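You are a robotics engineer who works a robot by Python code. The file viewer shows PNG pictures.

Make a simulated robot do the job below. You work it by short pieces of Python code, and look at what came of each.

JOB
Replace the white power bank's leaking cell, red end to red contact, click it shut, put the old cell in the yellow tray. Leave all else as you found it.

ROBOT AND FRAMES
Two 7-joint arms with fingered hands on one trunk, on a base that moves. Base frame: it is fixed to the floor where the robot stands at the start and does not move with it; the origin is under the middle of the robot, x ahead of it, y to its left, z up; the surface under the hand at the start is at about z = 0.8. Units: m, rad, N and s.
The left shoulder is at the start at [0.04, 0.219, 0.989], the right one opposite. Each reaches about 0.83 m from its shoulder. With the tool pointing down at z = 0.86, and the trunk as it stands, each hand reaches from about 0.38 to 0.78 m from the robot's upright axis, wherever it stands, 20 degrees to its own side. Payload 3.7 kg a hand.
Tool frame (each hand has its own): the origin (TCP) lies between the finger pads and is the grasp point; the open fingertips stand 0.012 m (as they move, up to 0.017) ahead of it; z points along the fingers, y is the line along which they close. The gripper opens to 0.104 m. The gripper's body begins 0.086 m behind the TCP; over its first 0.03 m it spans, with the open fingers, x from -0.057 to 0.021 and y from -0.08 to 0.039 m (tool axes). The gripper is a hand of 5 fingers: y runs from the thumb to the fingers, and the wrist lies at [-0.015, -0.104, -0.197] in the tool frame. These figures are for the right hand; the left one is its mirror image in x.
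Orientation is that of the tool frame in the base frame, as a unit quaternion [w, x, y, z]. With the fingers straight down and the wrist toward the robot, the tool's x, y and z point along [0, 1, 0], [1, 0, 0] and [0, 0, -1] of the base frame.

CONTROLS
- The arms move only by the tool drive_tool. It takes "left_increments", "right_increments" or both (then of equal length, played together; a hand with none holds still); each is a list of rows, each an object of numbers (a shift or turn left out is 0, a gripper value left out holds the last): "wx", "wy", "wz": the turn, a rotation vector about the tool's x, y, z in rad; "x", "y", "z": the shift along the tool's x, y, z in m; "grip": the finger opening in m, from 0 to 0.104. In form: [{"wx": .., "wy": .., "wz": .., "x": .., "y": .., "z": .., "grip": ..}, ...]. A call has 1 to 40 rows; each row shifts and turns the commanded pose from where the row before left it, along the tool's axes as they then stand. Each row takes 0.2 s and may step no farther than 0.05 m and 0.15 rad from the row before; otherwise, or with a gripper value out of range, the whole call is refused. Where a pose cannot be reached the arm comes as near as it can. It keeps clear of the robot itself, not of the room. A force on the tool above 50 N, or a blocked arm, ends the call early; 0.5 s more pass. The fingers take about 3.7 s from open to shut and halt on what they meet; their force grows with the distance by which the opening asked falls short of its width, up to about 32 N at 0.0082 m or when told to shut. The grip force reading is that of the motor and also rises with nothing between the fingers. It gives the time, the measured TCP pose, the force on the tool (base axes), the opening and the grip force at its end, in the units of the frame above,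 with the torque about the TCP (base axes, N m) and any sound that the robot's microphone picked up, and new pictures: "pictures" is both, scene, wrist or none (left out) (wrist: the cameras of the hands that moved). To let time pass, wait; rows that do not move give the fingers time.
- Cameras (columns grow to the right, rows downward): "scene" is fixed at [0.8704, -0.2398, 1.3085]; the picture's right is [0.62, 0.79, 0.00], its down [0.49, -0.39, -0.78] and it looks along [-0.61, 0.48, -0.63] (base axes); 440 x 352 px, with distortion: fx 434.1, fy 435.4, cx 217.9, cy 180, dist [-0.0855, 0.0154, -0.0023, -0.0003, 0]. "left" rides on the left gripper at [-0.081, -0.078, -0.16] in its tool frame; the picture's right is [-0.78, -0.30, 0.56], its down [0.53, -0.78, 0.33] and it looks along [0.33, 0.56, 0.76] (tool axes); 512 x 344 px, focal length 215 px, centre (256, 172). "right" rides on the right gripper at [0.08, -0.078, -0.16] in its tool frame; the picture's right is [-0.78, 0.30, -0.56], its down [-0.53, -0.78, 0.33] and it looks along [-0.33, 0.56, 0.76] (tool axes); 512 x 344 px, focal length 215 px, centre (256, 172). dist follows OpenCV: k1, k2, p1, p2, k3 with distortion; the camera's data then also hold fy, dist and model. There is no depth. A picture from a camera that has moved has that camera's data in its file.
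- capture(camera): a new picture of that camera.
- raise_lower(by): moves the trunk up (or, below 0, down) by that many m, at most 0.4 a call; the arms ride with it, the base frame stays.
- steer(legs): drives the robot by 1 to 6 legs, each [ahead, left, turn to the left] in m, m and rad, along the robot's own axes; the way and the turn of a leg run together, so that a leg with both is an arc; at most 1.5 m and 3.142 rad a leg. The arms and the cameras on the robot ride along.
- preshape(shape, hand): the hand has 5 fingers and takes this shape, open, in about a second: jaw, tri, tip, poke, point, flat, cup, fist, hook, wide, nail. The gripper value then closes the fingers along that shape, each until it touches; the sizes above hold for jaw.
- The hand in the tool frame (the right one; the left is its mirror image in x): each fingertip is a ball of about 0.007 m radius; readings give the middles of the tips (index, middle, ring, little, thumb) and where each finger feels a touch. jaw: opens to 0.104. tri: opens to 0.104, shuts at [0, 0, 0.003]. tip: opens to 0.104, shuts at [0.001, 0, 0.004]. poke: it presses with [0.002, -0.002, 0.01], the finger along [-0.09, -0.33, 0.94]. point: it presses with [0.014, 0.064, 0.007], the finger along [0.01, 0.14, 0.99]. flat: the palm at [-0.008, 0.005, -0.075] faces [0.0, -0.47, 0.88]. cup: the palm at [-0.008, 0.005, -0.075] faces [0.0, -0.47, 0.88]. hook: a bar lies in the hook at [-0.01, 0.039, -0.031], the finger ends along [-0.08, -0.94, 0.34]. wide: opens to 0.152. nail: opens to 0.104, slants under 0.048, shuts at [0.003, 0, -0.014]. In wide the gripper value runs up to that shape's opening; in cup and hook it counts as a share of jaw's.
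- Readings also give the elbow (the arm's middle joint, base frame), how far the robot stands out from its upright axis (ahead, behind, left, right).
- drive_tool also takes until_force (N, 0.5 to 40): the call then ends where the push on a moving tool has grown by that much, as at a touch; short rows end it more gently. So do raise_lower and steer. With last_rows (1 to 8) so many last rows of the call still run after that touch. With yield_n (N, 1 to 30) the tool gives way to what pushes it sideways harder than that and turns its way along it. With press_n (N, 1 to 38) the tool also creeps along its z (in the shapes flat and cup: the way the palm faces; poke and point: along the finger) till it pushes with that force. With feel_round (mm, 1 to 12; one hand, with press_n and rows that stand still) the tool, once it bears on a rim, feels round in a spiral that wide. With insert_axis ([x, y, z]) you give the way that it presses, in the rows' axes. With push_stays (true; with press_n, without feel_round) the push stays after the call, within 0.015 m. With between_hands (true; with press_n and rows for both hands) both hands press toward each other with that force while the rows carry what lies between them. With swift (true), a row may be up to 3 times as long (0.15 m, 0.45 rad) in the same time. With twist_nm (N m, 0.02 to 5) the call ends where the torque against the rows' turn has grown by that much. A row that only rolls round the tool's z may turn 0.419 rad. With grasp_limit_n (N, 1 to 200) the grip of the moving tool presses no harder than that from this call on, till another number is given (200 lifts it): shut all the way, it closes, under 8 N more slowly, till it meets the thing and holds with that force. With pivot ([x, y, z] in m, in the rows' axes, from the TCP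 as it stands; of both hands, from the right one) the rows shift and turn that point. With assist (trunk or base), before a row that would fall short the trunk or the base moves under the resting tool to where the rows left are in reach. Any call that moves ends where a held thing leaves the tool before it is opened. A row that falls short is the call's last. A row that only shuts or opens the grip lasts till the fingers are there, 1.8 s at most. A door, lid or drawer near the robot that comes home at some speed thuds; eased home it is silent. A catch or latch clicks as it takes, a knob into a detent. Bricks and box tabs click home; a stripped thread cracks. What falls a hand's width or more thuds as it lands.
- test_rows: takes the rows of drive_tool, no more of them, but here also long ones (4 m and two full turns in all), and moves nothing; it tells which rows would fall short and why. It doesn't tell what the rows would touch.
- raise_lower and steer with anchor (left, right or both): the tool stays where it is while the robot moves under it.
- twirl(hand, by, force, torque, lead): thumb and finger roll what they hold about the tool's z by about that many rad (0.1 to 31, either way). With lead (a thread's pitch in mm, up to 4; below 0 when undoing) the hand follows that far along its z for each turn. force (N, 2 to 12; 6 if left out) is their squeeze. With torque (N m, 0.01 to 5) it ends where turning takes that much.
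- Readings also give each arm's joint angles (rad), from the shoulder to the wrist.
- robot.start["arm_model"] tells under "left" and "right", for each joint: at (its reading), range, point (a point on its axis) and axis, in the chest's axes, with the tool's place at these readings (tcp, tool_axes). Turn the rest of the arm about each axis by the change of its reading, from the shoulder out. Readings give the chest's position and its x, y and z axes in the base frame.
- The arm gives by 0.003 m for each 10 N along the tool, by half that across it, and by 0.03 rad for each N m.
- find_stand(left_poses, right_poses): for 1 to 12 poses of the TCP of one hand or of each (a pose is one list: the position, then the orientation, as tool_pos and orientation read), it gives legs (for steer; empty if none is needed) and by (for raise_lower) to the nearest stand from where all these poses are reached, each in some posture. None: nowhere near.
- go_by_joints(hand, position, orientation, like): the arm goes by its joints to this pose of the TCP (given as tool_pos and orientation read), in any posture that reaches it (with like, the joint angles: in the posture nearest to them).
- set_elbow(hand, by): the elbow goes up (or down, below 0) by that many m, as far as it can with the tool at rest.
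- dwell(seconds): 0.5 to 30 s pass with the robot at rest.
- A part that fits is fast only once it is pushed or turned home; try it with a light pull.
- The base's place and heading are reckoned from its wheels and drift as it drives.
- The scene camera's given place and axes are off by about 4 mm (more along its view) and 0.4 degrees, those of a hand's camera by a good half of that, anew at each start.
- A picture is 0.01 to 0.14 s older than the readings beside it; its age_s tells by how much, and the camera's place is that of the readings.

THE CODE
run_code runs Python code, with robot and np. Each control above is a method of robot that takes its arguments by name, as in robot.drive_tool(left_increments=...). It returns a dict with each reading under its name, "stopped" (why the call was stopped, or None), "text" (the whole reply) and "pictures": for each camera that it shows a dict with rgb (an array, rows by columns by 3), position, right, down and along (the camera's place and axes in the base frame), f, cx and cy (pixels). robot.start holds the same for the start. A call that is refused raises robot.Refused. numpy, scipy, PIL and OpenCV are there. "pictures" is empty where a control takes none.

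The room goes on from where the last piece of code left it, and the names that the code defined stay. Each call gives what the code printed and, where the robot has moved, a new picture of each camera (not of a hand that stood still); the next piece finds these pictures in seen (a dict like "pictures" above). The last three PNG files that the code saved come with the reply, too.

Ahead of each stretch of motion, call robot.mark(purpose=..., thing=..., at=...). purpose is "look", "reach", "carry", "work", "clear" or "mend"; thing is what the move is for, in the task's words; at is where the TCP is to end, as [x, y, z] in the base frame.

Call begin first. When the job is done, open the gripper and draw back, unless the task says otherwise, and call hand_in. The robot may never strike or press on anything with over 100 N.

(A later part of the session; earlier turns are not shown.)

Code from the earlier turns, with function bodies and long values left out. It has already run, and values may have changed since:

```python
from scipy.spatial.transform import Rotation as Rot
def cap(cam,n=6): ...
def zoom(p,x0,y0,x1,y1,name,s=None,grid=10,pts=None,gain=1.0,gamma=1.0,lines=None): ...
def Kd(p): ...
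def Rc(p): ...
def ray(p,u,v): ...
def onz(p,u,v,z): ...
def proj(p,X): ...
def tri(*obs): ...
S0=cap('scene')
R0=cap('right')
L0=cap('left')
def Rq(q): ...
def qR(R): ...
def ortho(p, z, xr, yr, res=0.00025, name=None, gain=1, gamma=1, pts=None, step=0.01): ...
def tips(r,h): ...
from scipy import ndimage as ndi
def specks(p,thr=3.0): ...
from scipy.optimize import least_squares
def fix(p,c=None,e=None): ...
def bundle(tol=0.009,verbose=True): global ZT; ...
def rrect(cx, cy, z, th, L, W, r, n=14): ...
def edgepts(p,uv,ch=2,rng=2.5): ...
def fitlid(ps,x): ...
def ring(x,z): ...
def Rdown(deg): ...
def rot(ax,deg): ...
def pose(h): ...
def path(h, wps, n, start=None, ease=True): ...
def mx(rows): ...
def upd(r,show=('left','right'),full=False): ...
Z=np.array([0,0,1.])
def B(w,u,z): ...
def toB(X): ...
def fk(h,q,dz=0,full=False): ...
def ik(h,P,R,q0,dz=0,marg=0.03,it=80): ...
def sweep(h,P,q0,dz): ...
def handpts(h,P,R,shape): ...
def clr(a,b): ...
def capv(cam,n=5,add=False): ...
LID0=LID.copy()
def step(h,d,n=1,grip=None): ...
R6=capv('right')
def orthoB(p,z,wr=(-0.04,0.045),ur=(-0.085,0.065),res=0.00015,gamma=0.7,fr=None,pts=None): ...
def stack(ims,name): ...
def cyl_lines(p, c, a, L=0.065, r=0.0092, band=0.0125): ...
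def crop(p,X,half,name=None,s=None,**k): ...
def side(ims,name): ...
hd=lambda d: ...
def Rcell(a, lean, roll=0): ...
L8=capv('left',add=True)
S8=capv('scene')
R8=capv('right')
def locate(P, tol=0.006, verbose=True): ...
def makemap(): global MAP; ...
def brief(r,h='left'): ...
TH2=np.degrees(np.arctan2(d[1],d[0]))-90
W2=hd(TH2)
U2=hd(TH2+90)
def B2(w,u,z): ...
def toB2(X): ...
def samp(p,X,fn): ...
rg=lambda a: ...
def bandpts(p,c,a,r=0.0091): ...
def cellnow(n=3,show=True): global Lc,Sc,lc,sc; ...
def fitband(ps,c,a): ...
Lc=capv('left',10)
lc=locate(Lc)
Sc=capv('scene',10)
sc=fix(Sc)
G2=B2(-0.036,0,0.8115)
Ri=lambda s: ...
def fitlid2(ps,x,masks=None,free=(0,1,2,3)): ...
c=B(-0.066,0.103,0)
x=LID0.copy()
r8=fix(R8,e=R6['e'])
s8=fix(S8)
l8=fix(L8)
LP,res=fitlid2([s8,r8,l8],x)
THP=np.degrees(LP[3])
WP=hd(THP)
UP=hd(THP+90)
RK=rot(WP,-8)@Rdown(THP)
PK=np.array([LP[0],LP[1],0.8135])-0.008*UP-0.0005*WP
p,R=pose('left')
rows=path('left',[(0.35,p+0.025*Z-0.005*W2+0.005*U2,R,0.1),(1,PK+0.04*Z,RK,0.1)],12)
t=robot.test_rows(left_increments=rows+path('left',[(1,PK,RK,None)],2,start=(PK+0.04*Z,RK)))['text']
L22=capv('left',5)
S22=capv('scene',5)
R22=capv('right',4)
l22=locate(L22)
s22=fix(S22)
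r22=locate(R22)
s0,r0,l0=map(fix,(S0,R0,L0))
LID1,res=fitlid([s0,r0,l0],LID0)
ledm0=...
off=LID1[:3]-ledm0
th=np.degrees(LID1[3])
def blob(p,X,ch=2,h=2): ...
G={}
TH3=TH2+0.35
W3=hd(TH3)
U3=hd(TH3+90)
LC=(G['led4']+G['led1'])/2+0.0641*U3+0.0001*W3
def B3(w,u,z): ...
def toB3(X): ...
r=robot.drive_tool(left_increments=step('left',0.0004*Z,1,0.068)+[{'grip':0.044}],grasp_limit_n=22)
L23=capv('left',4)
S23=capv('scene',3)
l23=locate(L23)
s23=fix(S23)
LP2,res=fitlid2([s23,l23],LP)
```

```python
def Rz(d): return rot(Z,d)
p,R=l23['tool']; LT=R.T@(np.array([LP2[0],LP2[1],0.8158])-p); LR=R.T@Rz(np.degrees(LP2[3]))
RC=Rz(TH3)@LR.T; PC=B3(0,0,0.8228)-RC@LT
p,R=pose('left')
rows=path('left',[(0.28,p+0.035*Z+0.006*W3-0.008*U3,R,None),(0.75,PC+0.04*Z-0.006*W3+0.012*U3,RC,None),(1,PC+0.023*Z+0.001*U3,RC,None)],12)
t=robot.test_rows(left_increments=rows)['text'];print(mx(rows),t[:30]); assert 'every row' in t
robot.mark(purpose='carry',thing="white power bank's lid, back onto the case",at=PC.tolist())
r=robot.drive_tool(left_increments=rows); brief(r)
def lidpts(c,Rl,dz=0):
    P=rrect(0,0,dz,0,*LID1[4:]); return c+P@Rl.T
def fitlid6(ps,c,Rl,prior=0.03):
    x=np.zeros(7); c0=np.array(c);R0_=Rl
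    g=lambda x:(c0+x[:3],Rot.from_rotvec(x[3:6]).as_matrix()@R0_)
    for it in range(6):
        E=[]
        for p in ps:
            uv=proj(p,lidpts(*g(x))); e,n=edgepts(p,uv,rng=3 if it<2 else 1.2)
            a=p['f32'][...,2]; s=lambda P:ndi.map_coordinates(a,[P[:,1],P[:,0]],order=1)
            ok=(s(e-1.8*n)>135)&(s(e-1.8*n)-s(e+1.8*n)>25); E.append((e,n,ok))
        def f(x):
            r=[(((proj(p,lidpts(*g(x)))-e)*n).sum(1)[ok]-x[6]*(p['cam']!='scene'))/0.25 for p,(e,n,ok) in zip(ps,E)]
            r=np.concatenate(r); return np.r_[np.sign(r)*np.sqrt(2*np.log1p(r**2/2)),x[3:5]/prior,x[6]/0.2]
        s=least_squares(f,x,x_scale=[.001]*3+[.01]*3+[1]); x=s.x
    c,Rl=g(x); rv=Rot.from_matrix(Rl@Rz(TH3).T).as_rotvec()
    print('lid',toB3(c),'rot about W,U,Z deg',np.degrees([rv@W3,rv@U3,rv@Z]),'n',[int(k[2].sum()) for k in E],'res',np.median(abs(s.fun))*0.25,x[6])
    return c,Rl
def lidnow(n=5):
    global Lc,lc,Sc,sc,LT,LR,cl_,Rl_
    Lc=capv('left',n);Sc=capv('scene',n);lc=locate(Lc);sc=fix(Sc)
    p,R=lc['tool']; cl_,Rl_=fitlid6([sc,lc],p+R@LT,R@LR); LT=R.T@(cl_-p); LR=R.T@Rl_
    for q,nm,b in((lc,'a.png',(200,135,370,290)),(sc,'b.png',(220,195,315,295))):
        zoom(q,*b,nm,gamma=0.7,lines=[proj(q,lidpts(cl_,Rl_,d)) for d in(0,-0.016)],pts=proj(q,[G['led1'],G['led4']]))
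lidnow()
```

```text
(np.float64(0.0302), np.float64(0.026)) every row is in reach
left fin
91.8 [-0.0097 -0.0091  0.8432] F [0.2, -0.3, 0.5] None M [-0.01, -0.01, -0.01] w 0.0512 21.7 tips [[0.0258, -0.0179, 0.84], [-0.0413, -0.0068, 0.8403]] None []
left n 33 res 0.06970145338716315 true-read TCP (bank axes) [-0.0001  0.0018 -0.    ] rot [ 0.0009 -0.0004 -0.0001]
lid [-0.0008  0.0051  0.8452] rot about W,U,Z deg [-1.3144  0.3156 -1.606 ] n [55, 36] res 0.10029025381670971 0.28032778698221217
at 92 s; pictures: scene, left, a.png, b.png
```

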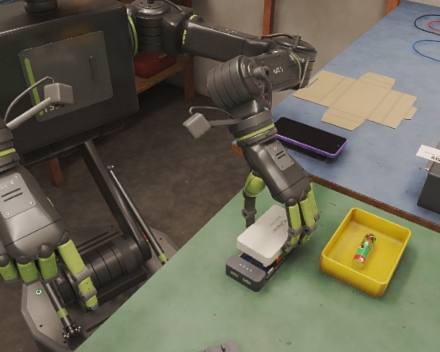

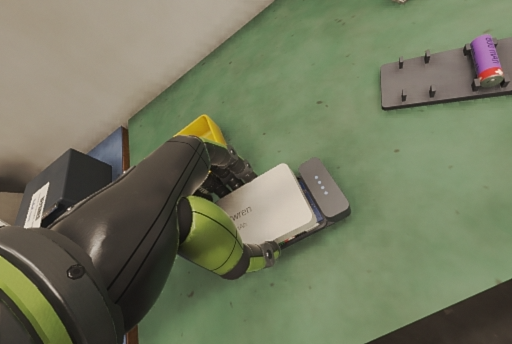

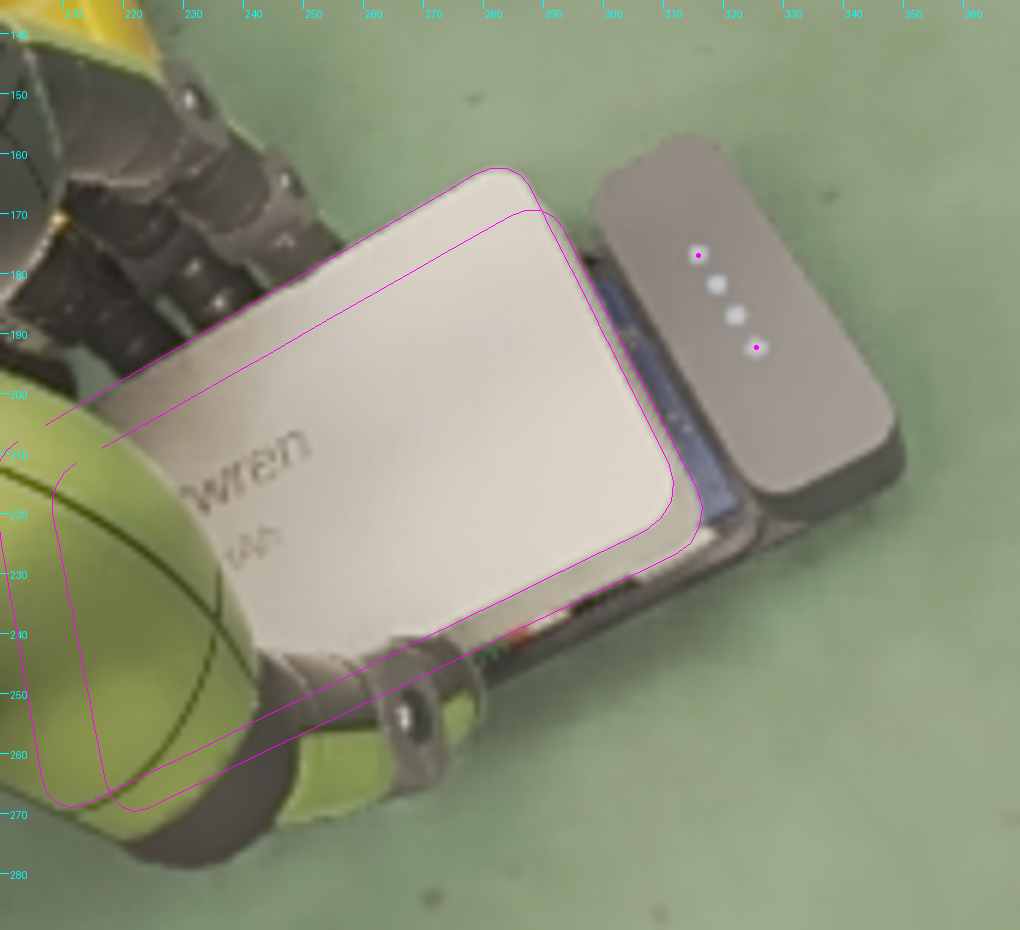

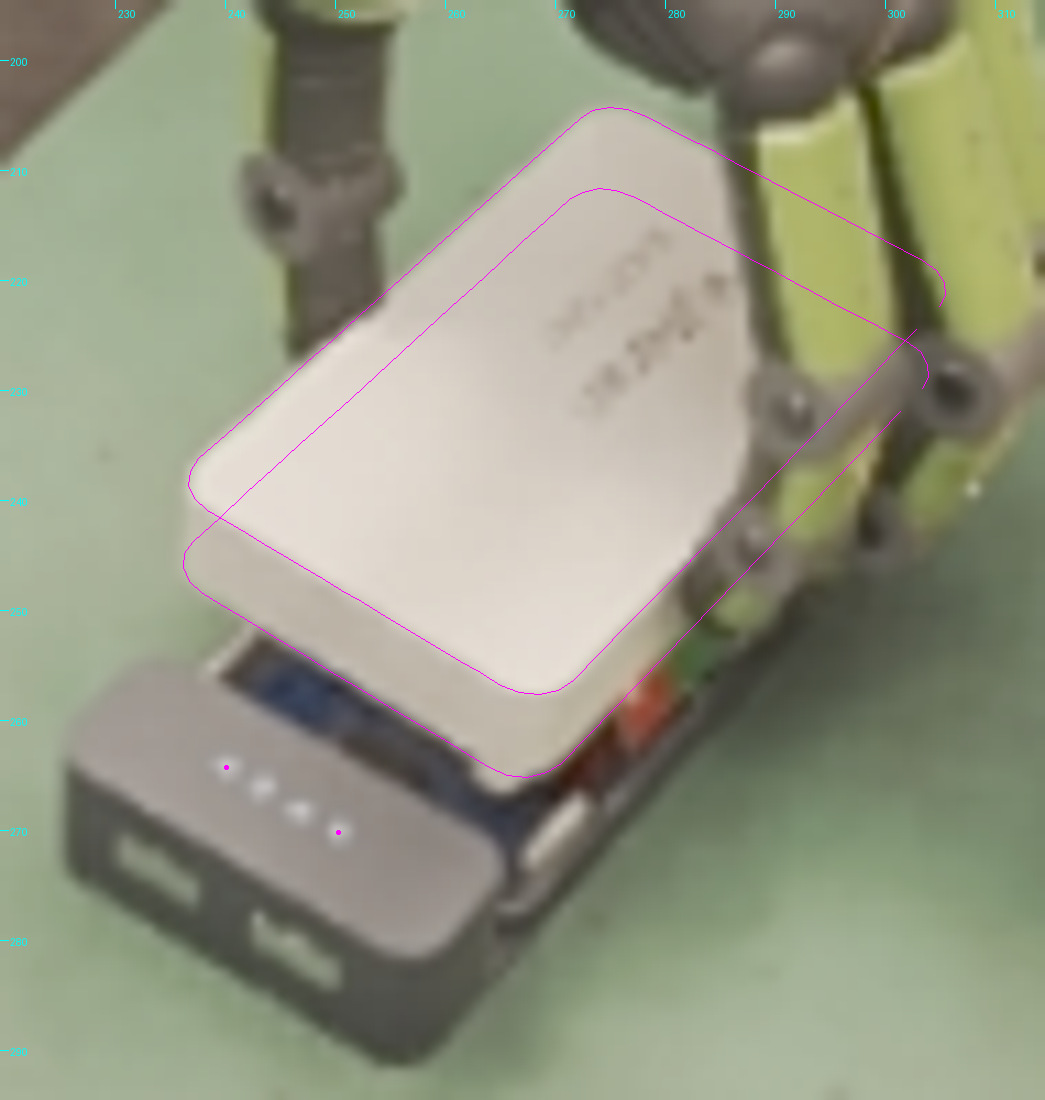

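```python
def lidto(w,u,z,n,mid=None):
    pt,Rt=lc['tool']; p,R=pose('left'); Rg=Rz(TH3)@LR.T; Pg=B3(w,u,z)-Rg@LT
    D=Rg@Rt.T; P1=p+(Pg-pt); wp=[(1,P1,D@R,None)]
    if mid: wp=[(0.6,P1+mid*Z,D@R,None)]+wp
    return path('left',wp,n,ease=False)
r=robot.drive_tool(left_increments=lidto(-0.0005,0.001,0.8365,5,mid=0.0045),until_force=3); brief(r)
lidnow()
```

```text
93.3 [-0.0115 -0.0156  0.8337] F [0.5, 0.7, 0.0] None M [0.02, 0.01, -0.01] w 0.0514 21.8 tips [[0.0242, -0.0233, 0.8306], [-0.0445, -0.0137, 0.8306]] None []
left n 33 res 0.09090711677211188 true-read TCP (bank axes) [0.0014 0.0001 0.0008] rot [-0.0009 -0.0016  0.0001]
lid [-0.      0.      0.8358] rot about W,U,Z deg [-0.5565  0.2836 -0.4181] n [54, 38] res 0.09668207917878475 0.24315492429617036
at 93 s; pictures: scene, left, a.png, b.png
```

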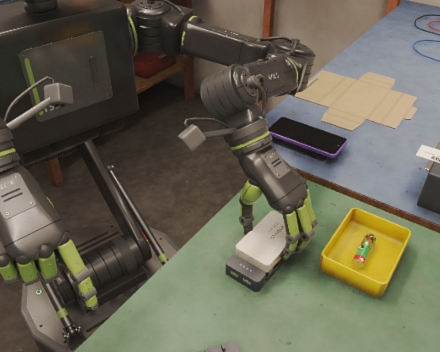

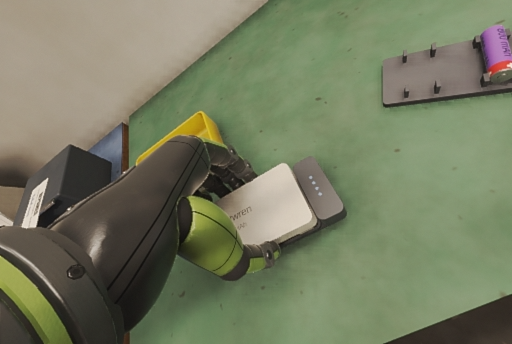

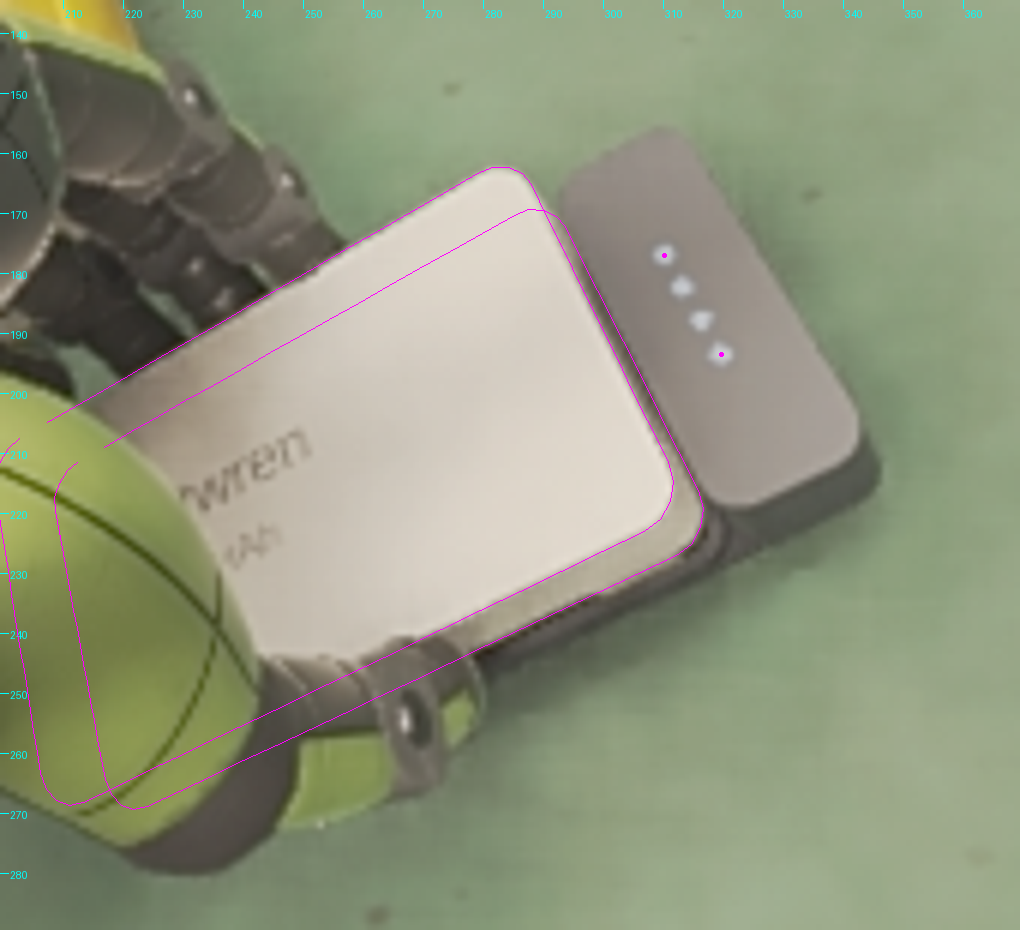

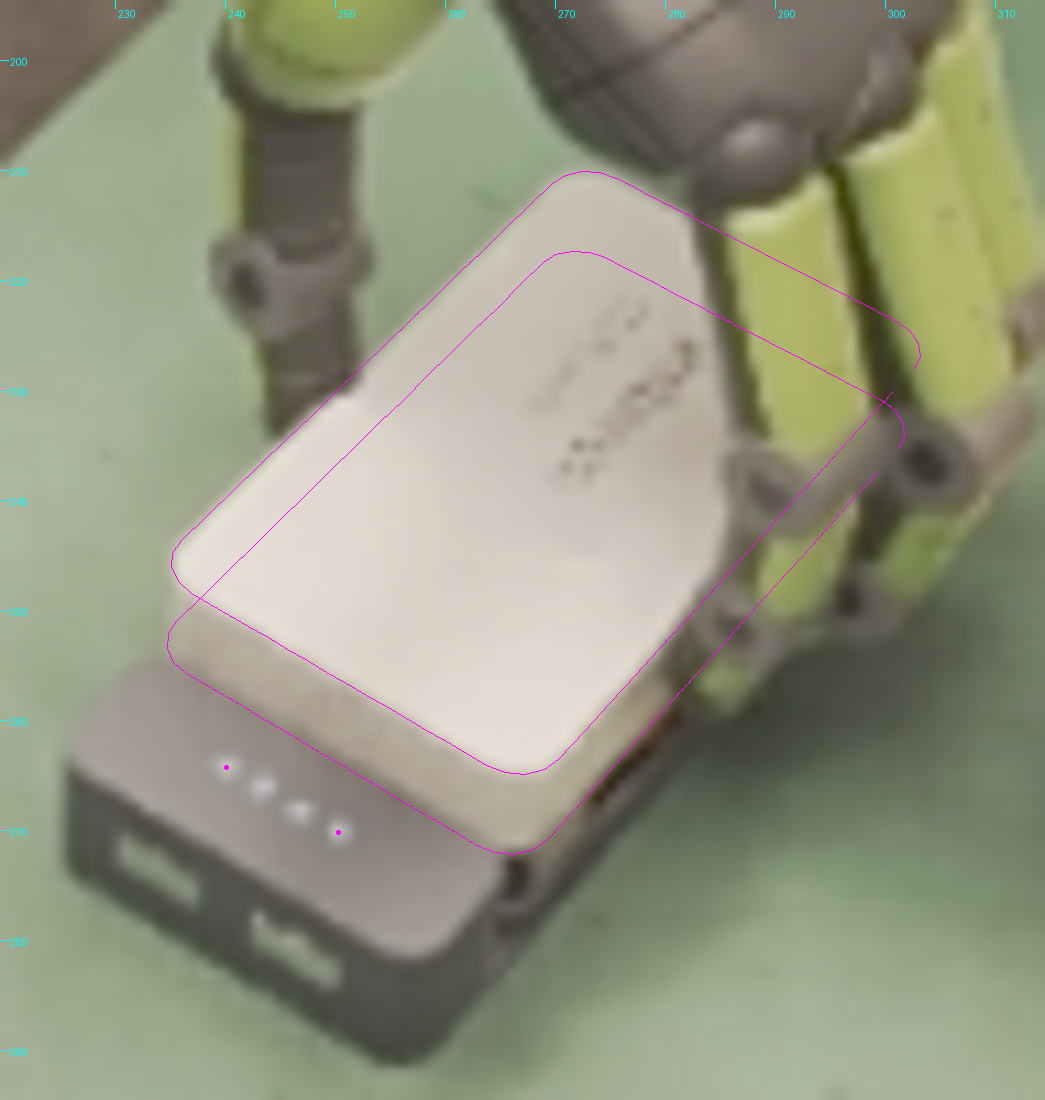

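```python
robot.mark(purpose='work',thing="white power bank's lid, clicked shut",at=PC.tolist())
r=robot.drive_tool(left_increments=lidto(0,0,0.8228,7),until_force=4); brief(r)
lidnow()
```

```text
95.5 [-0.0093 -0.0154  0.8227] F [-0.9, -0.2, 2.0] None M [0.01, 0.03, 0.01] w 0.0513 22.1 tips [[0.0265, -0.0229, 0.8199], [-0.0423, -0.0138, 0.8194]] None []
left n 30 res 0.07156307167071733 true-read TCP (bank axes) [ 0.0005  0.001  -0.0004] rot [0.     0.0003 0.0011]
lid [-0.0001 -0.0005  0.8243] rot about W,U,Z deg [0.1611 0.0501 0.5211] n [54, 37] res 0.09637053854715849 0.19777300312262414
at 96 s; pictures: scene, left, a.png, b.png
```

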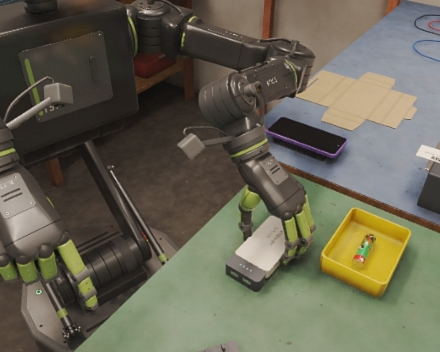

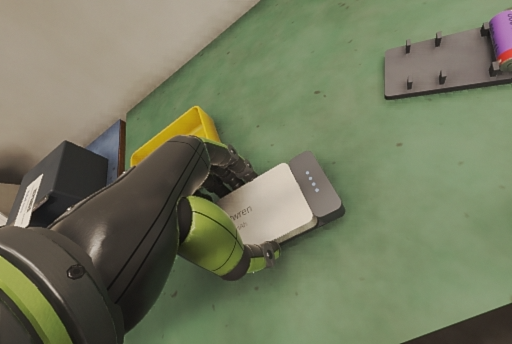

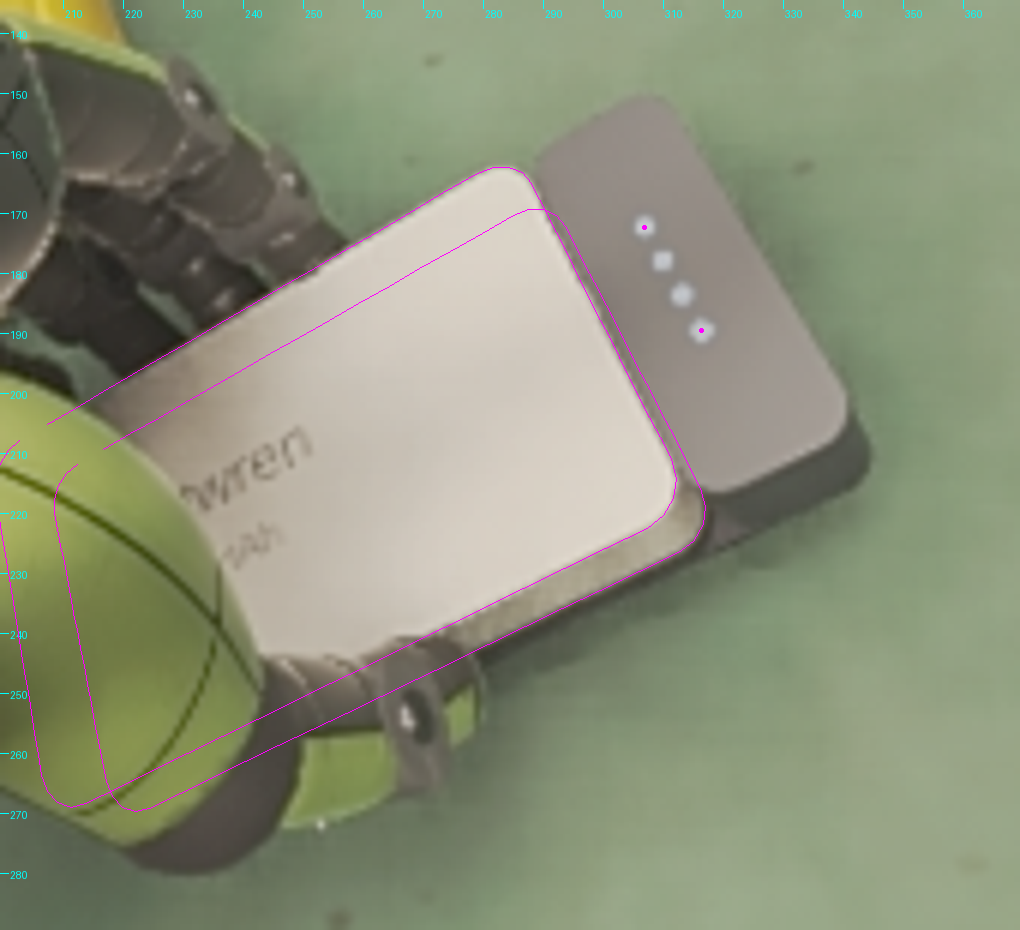

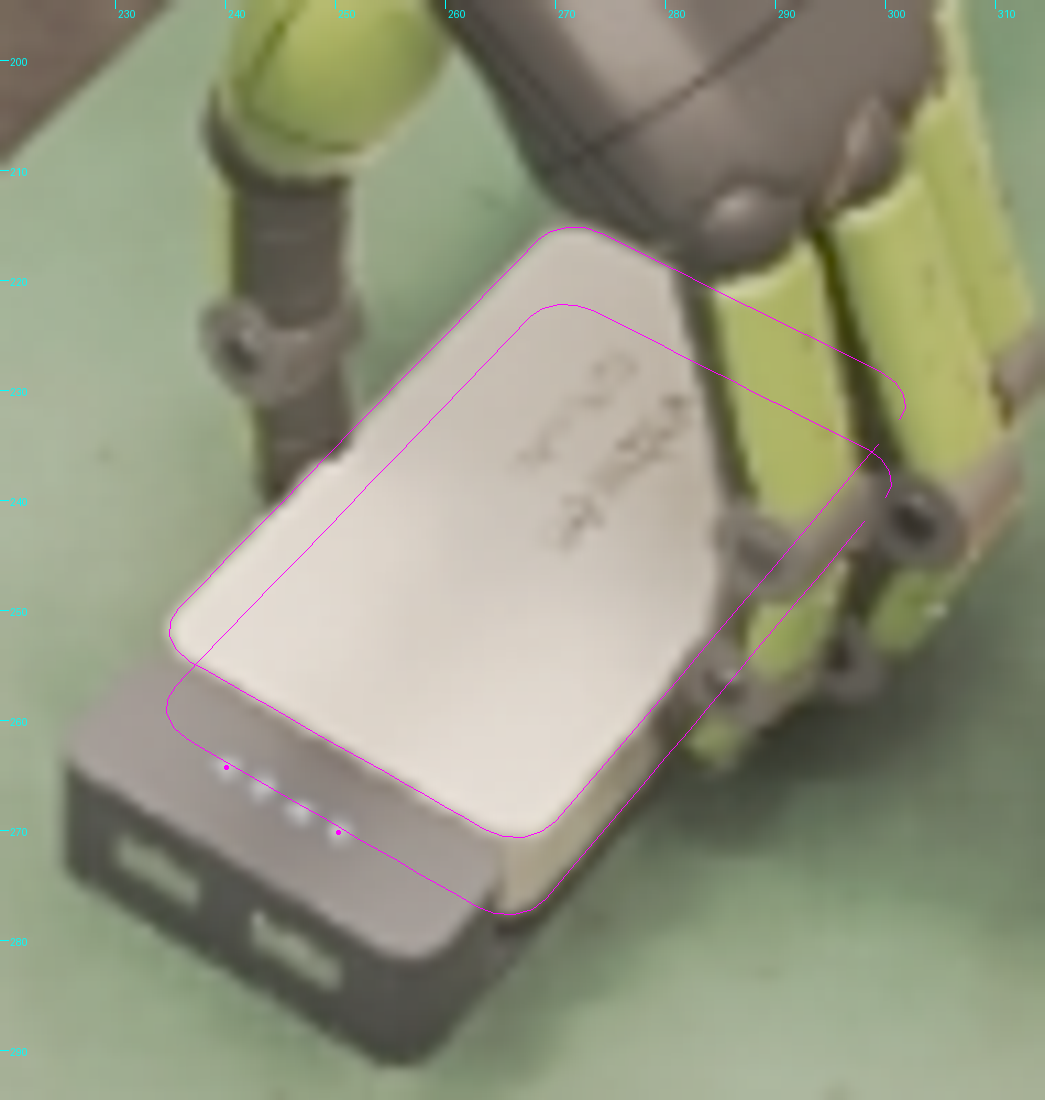

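```python
r=robot.drive_tool(left_increments=step('left',-0.015*Z,9),until_force=17); h=brief(r); print(r.get('left_touch'))
lidnow()
```

```text
97.8 [-0.0086 -0.014   0.8199] F [1.4, 0.9, 4.1] None M [0.01, 0.06, 0.0] w 0.0514 22.0 tips [[0.0272, -0.0215, 0.8173], [-0.042, -0.0133, 0.8169]] stopped in row 9 (left hand): the force on the tool changed by as much as was asked; the commanded pose now lies on the row's line, as far along as the tool got ['heard: snap']
[[-0.0057, 0.0314, 0.0036], [0.0098, 0.0319, 0.0042], [0.0285, 0.0331, 0.0], [0.0431, 0.0309, -0.0081], [-0.0016, -0.0285, 0.002]]
left n 30 res 0.07798550224393704 true-read TCP (bank axes) [-0.0006  0.0013  0.0003] rot [ 0.0003 -0.0003  0.0016]
lid [ 0.0006 -0.0006  0.8232] rot about W,U,Z deg [ 0.1997 -0.1467  0.7781] n [54, 37] res 0.09095328667980086 0.20020215770298125
at 98 s; pictures: scene, a.png, b.png
```

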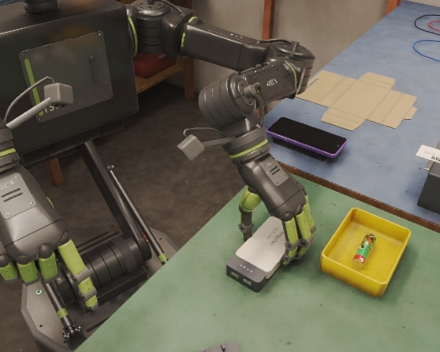

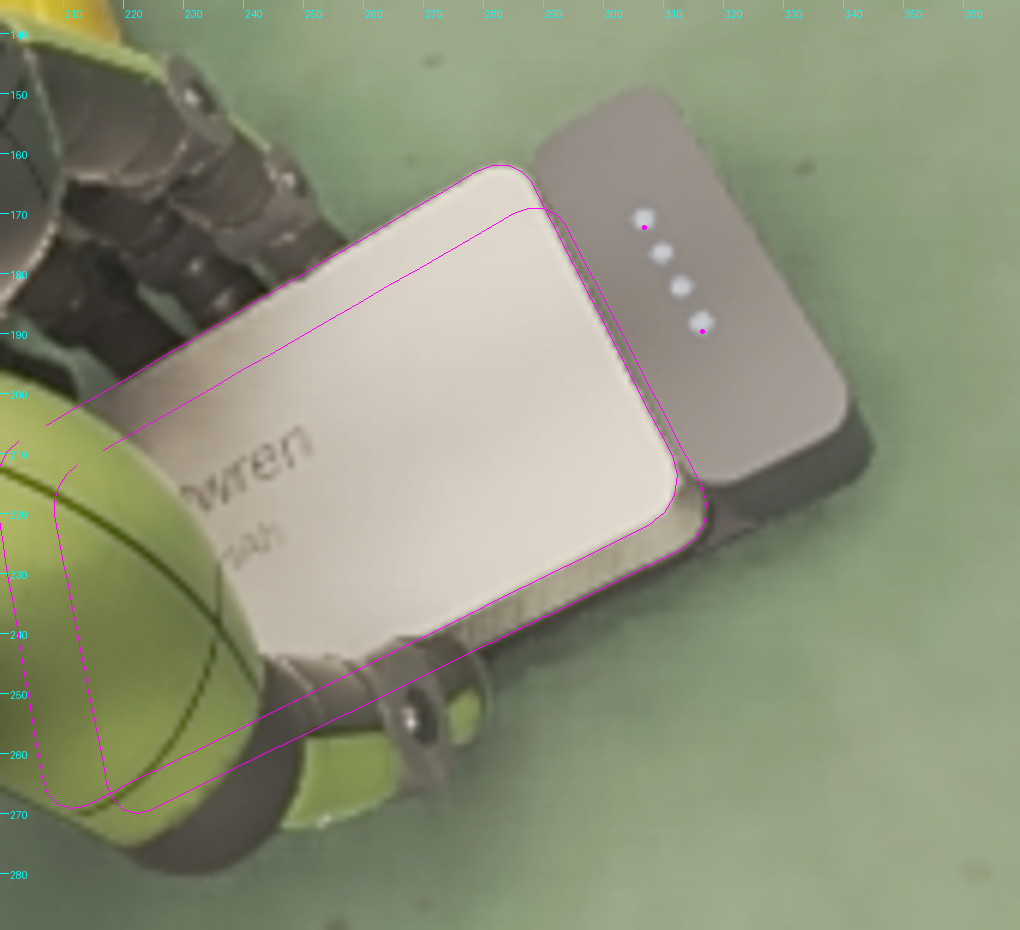

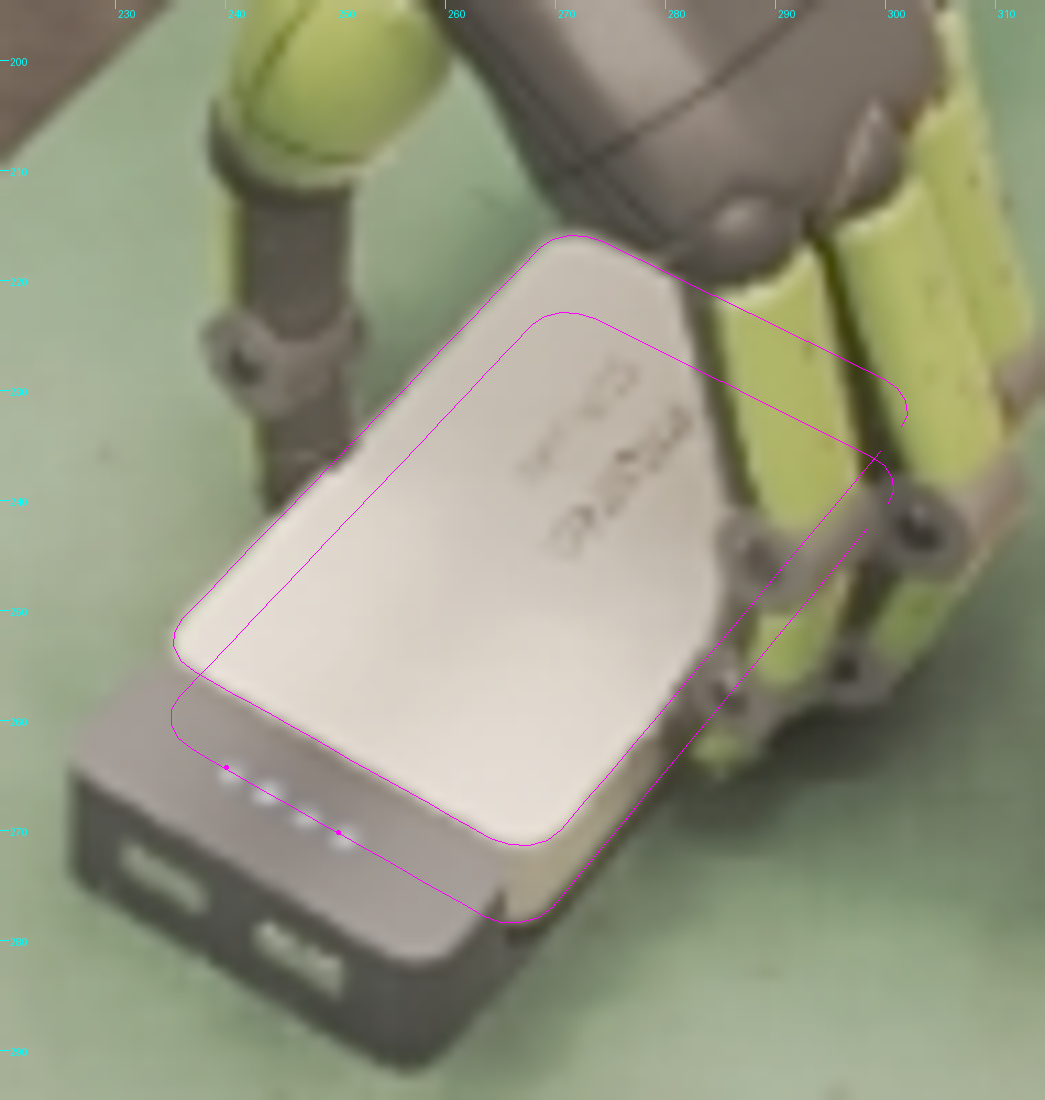

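```python
robot.mark(purpose='work',thing="white power bank's lid, checked by a light pull",at=(pose('left')[0]+0.005*Z).tolist())
r=robot.drive_tool(left_increments=step('left',0.008*Z,5)+[{},{}],until_force=9); brief(r)
lidnow()
for nm in('led1','led4'):
    X0=G[nm]+(cl_-B3(0,0,0.8228))+0.0008*W3
    X,e=tri(*[(p,*blob(p,X0,h=2 if p is sc else 3)) for p in(sc,lc)]); print(nm,toB3(X),e)
```

```text
100.0 [-0.0088 -0.0143  0.8273] F [0.7, 0.3, -0.8] [0.06, 0.1, -1.58] M [0.0, -0.02, 0.03] w 0.0513 21.6 tips [[0.027, -0.0217, 0.8244], [-0.0422, -0.0136, 0.8245]] None []
left n 33 res 0.08569603318865258 true-read TCP (bank axes) [-0.0004  0.      0.0012] rot [ 0.0012 -0.0003  0.0003]
lid [-0.0003  0.0001  0.8296] rot about W,U,Z deg [ 0.613  -0.3449  1.0951] n [54, 37] res 0.09625247278988197 0.18847818062175037
led1 [-0.0083 -0.064   0.8293] [array([-0.,  0.]), array([-0.1, -0. ])]
led4 [ 0.0097 -0.0638  0.8294] [array([-0.1,  0.1]), array([-0.2, -0. ])]
at 100 s; pictures: scene, left, a.png, b.png
```

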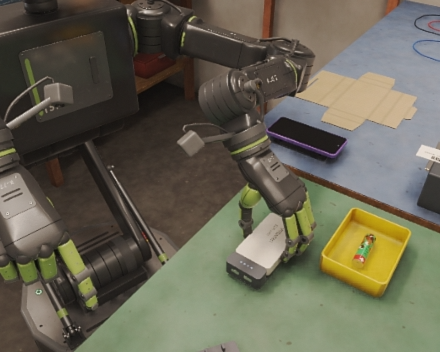

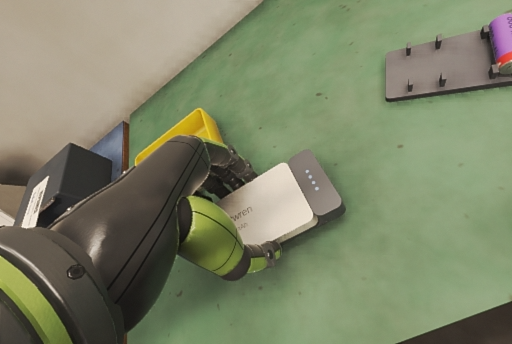

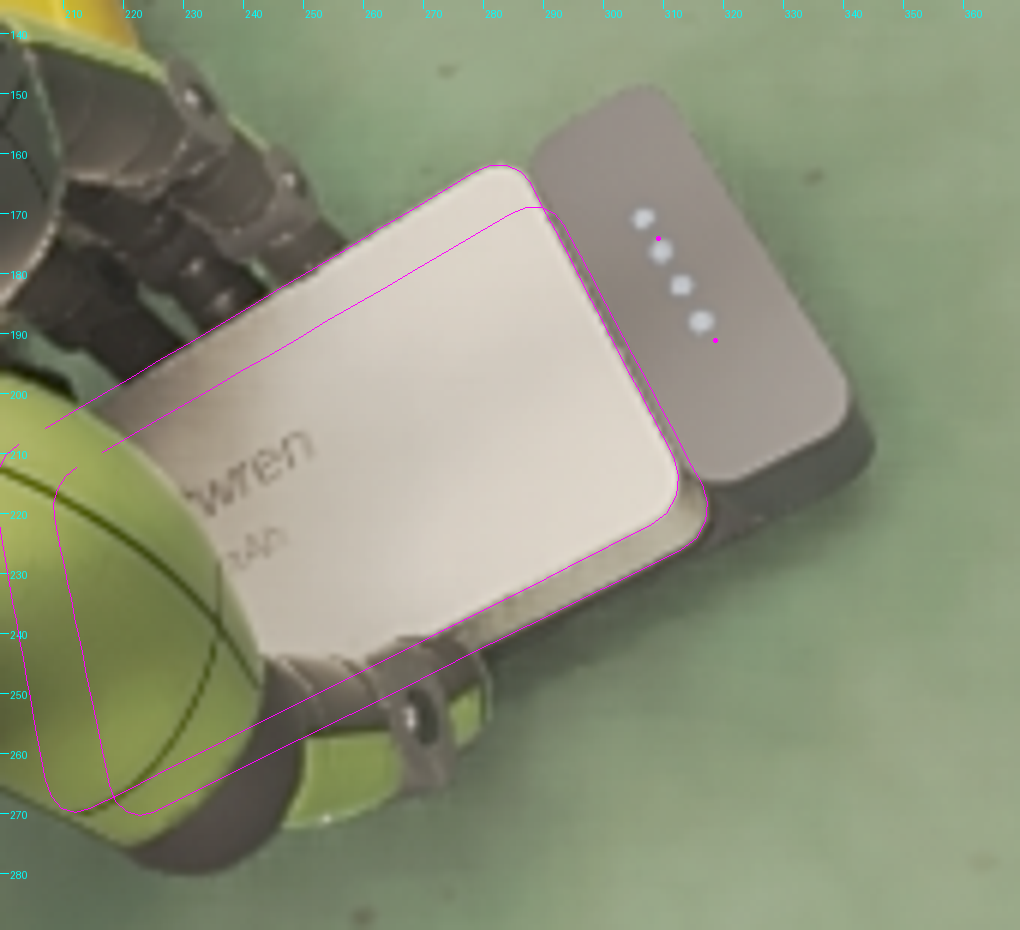

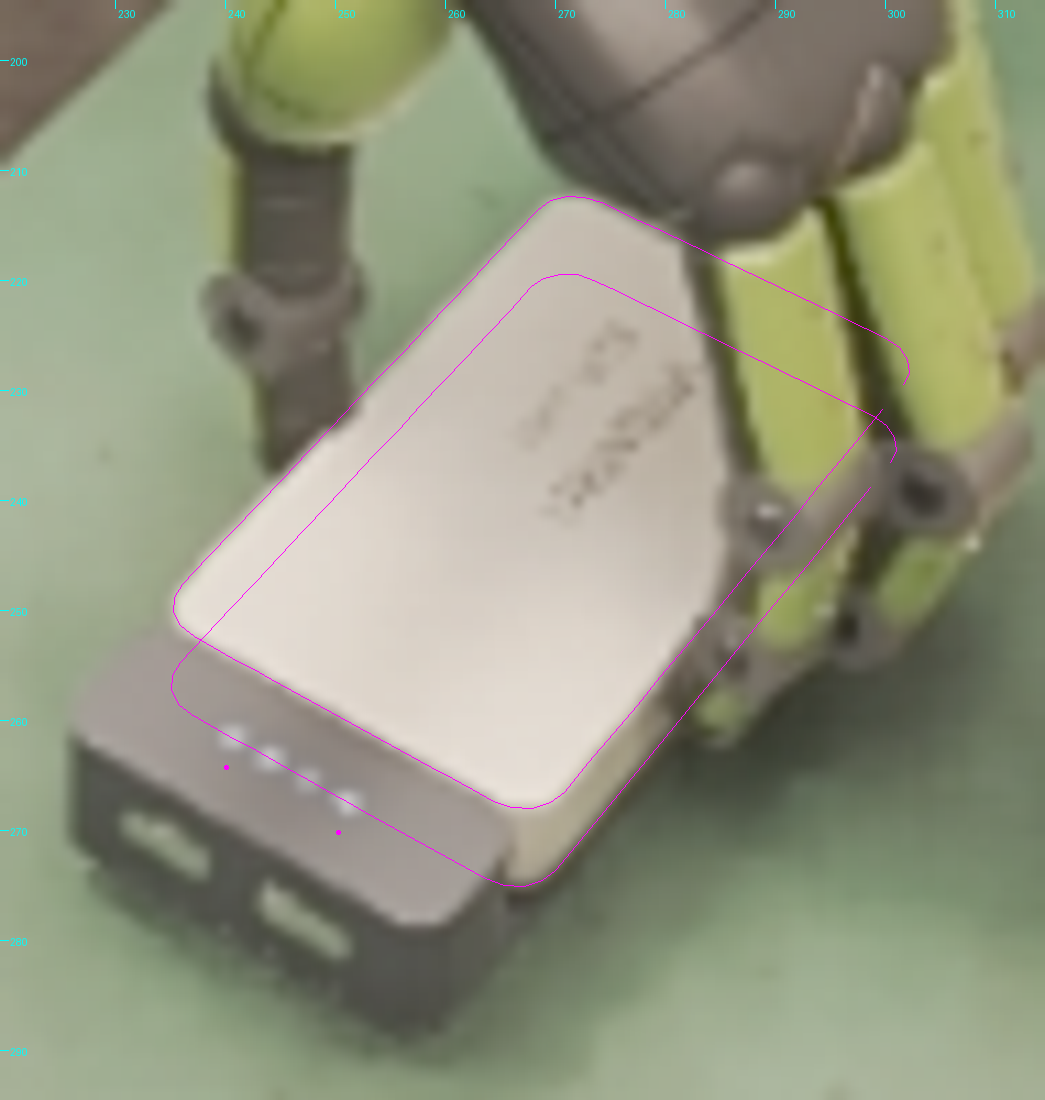

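```python
p,R=pose('left'); D=Rz(1.5); c1=np.array([LID1[0],LID1[1],0.8265]); P1=c1+D@(p-cl_)
robot.mark(purpose='carry',thing='white power bank, set back in its place',at=(P1-0.004*Z).tolist())
rows=path('left',[(1,P1,D@R,None)],3,ease=False)+step('left',-0.009*Z,5)
r=robot.drive_tool(left_increments=rows,until_force=3.5); brief(r)
assert pose('left')[0][2]<0.823
p,R=pose('left'); PE=np.array([0.49,0.17,0.935])
robot.mark(purpose='clear',thing='white power bank',at=PE.tolist())
r=robot.drive_tool(left_increments=[{'grip':0.076}]); brief(r); print(r.get('left_touch'))
rows=path('left',[(0.35,p+0.04*Z,R,None),(1,PE,Rdown(10),0.1)],9)
t=robot.test_rows(left_increments=rows)['text'];print(mx(rows),t[:30]); assert 'every row' in t and r['left_grasp_force']<1.5
r=robot.drive_tool(left_increments=rows,grasp_limit_n=200); brief(r)
r=robot.preshape(shape='jaw',hand='right'); brief(r,'right')
LE=capv('left',4);SE=capv('scene',4);RE=capv('right',3);le=locate(LE);se=fix(SE)
ce,Re=fitlid6([se,le],LID1[:3],Rz(np.degrees(LID1[3]))); print(ce-LID1[:3])
zoom(se,200,160,430,352,'a.png',gamma=0.8); crop(le,B(0.05,0.02,0.81),90,'b.png',gamma=0.8);
```

```text
102.2 [-0.0022 -0.0077  0.8206] F [0.3, 0.2, -0.8] None M [-0.06, -0.01, 0.02] w 0.0513 22.1 tips [[0.0337, -0.0141, 0.8177], [-0.0356, -0.0079, 0.8178]] stopped in row 8 (left hand): the force on the tool changed by as much as was asked; the commanded pose now lies on the row's line, as far along as the tool got []
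103.5 [-0.0021 -0.0077  0.8211] F [0.8, 0.3, 0.7] [0.55, 0.21, 0.07] M [-0.01, -0.02, -0.01] w 0.0767 0.1 tips [[0.0429, -0.0153, 0.8185], [-0.0495, -0.0073, 0.8173]] None []
None
(np.float64(0.0288), np.float64(0.032)) every row is in reach
left fin
106.0 [-0.0523  0.0799  0.9346] F [-0.2, 0.1, 0.6] None M [0.02, -0.05, -0.01] w 0.095 0.1 tips [[0.0034, 0.0669, 0.932], [-0.1104, 0.0871, 0.9326]] None []
106.9 [-0.1529 -0.2745  0.9103] F [0.0, 0.0, -0.6] None M [0.02, 0.02, 0.02] w 0.0939 0.1 tips [[-0.0942, -0.2811, 0.9047], [-0.2069, -0.262, 0.9101]] None []
left n 33 res 0.06918414813041783 true-read TCP (bank axes) [-0.0009  0.0003  0.0005] rot [ 0.0002 -0.     -0.0014]
lid [0.0059 0.0068 0.8231] rot about W,U,Z deg [ 0.0498 -0.1947  2.6395] n [76, 76] res 0.084412407475189 0.03837342211034999
[-0.0013 -0.      0.0003]
at 107 s; pictures: scene, right, left, a.png, b.png
```

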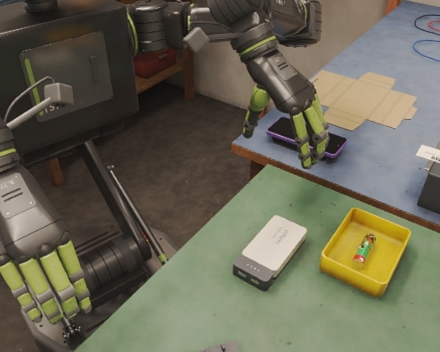

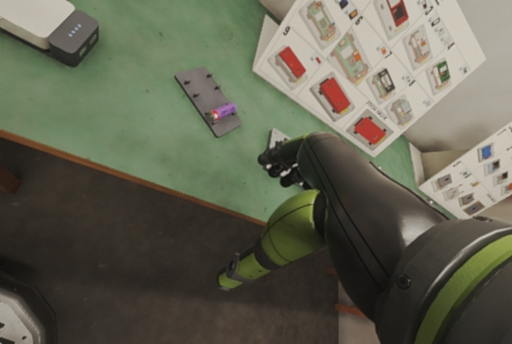

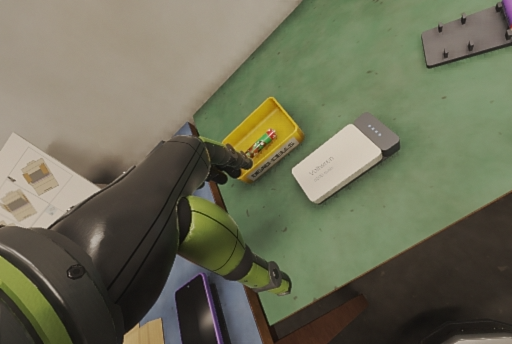

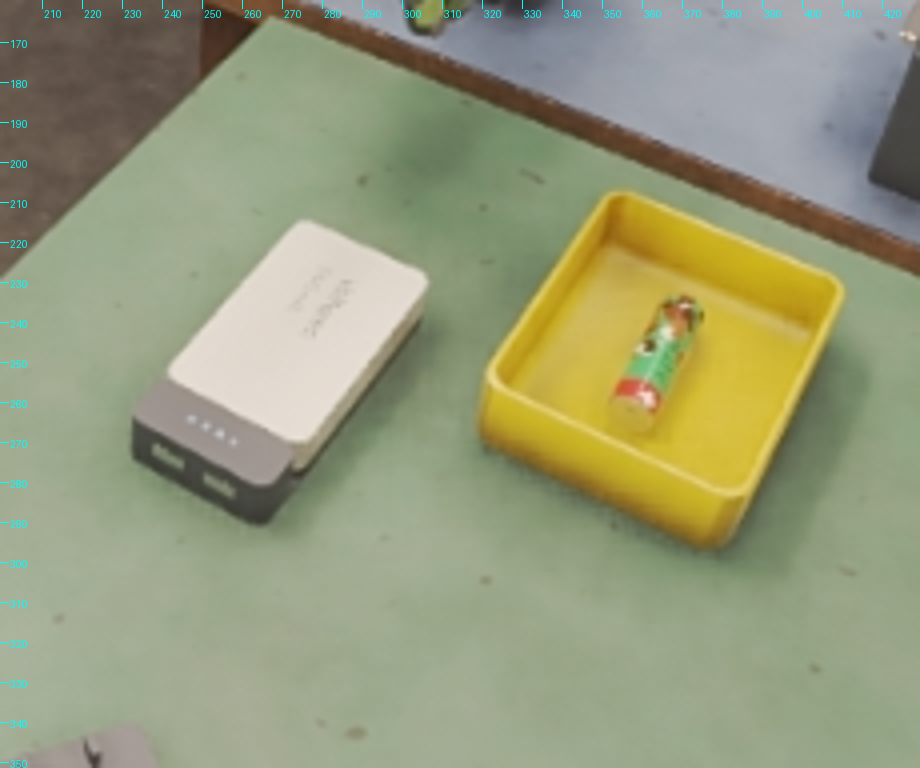

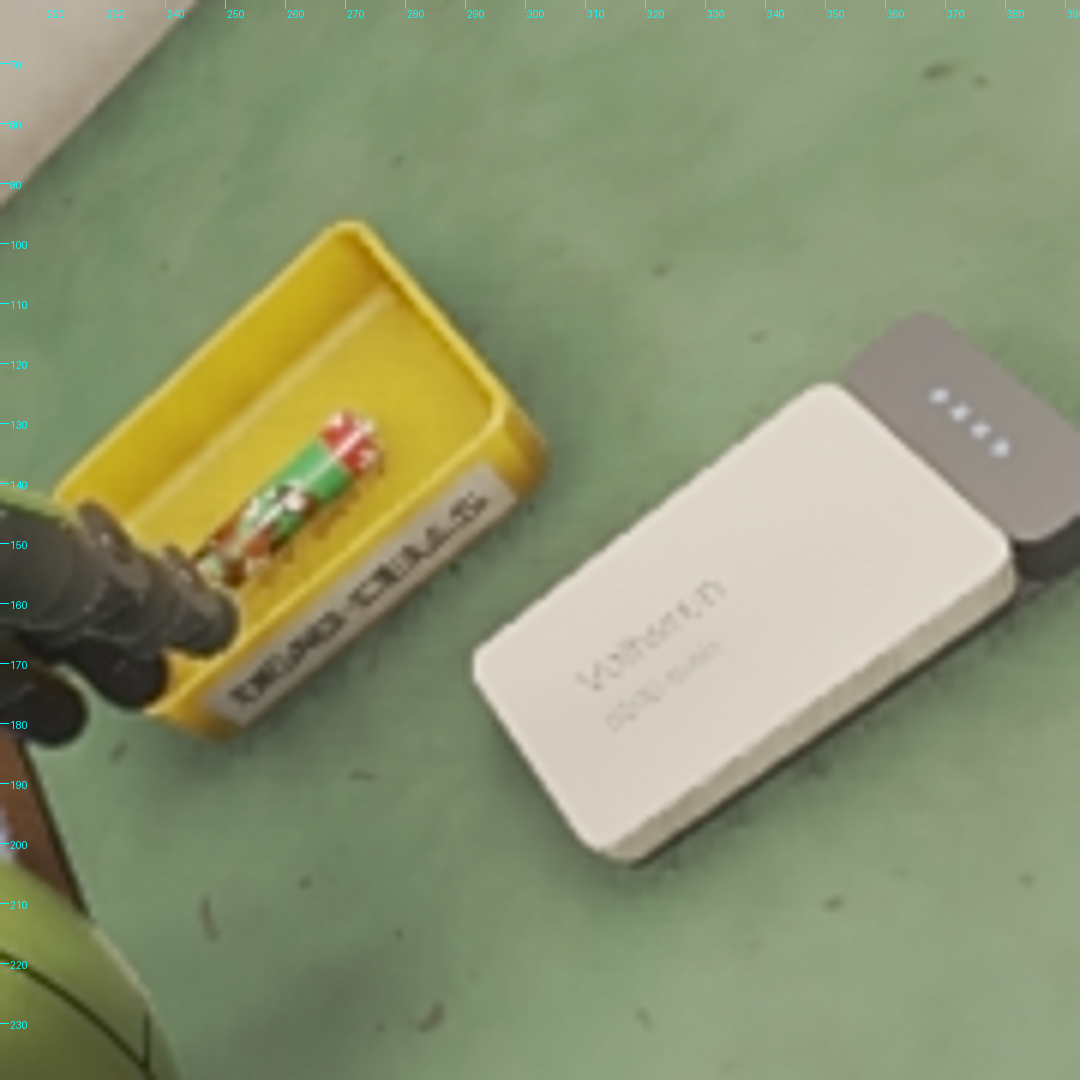

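Request:
hand_in()

```text
Handed in.
```

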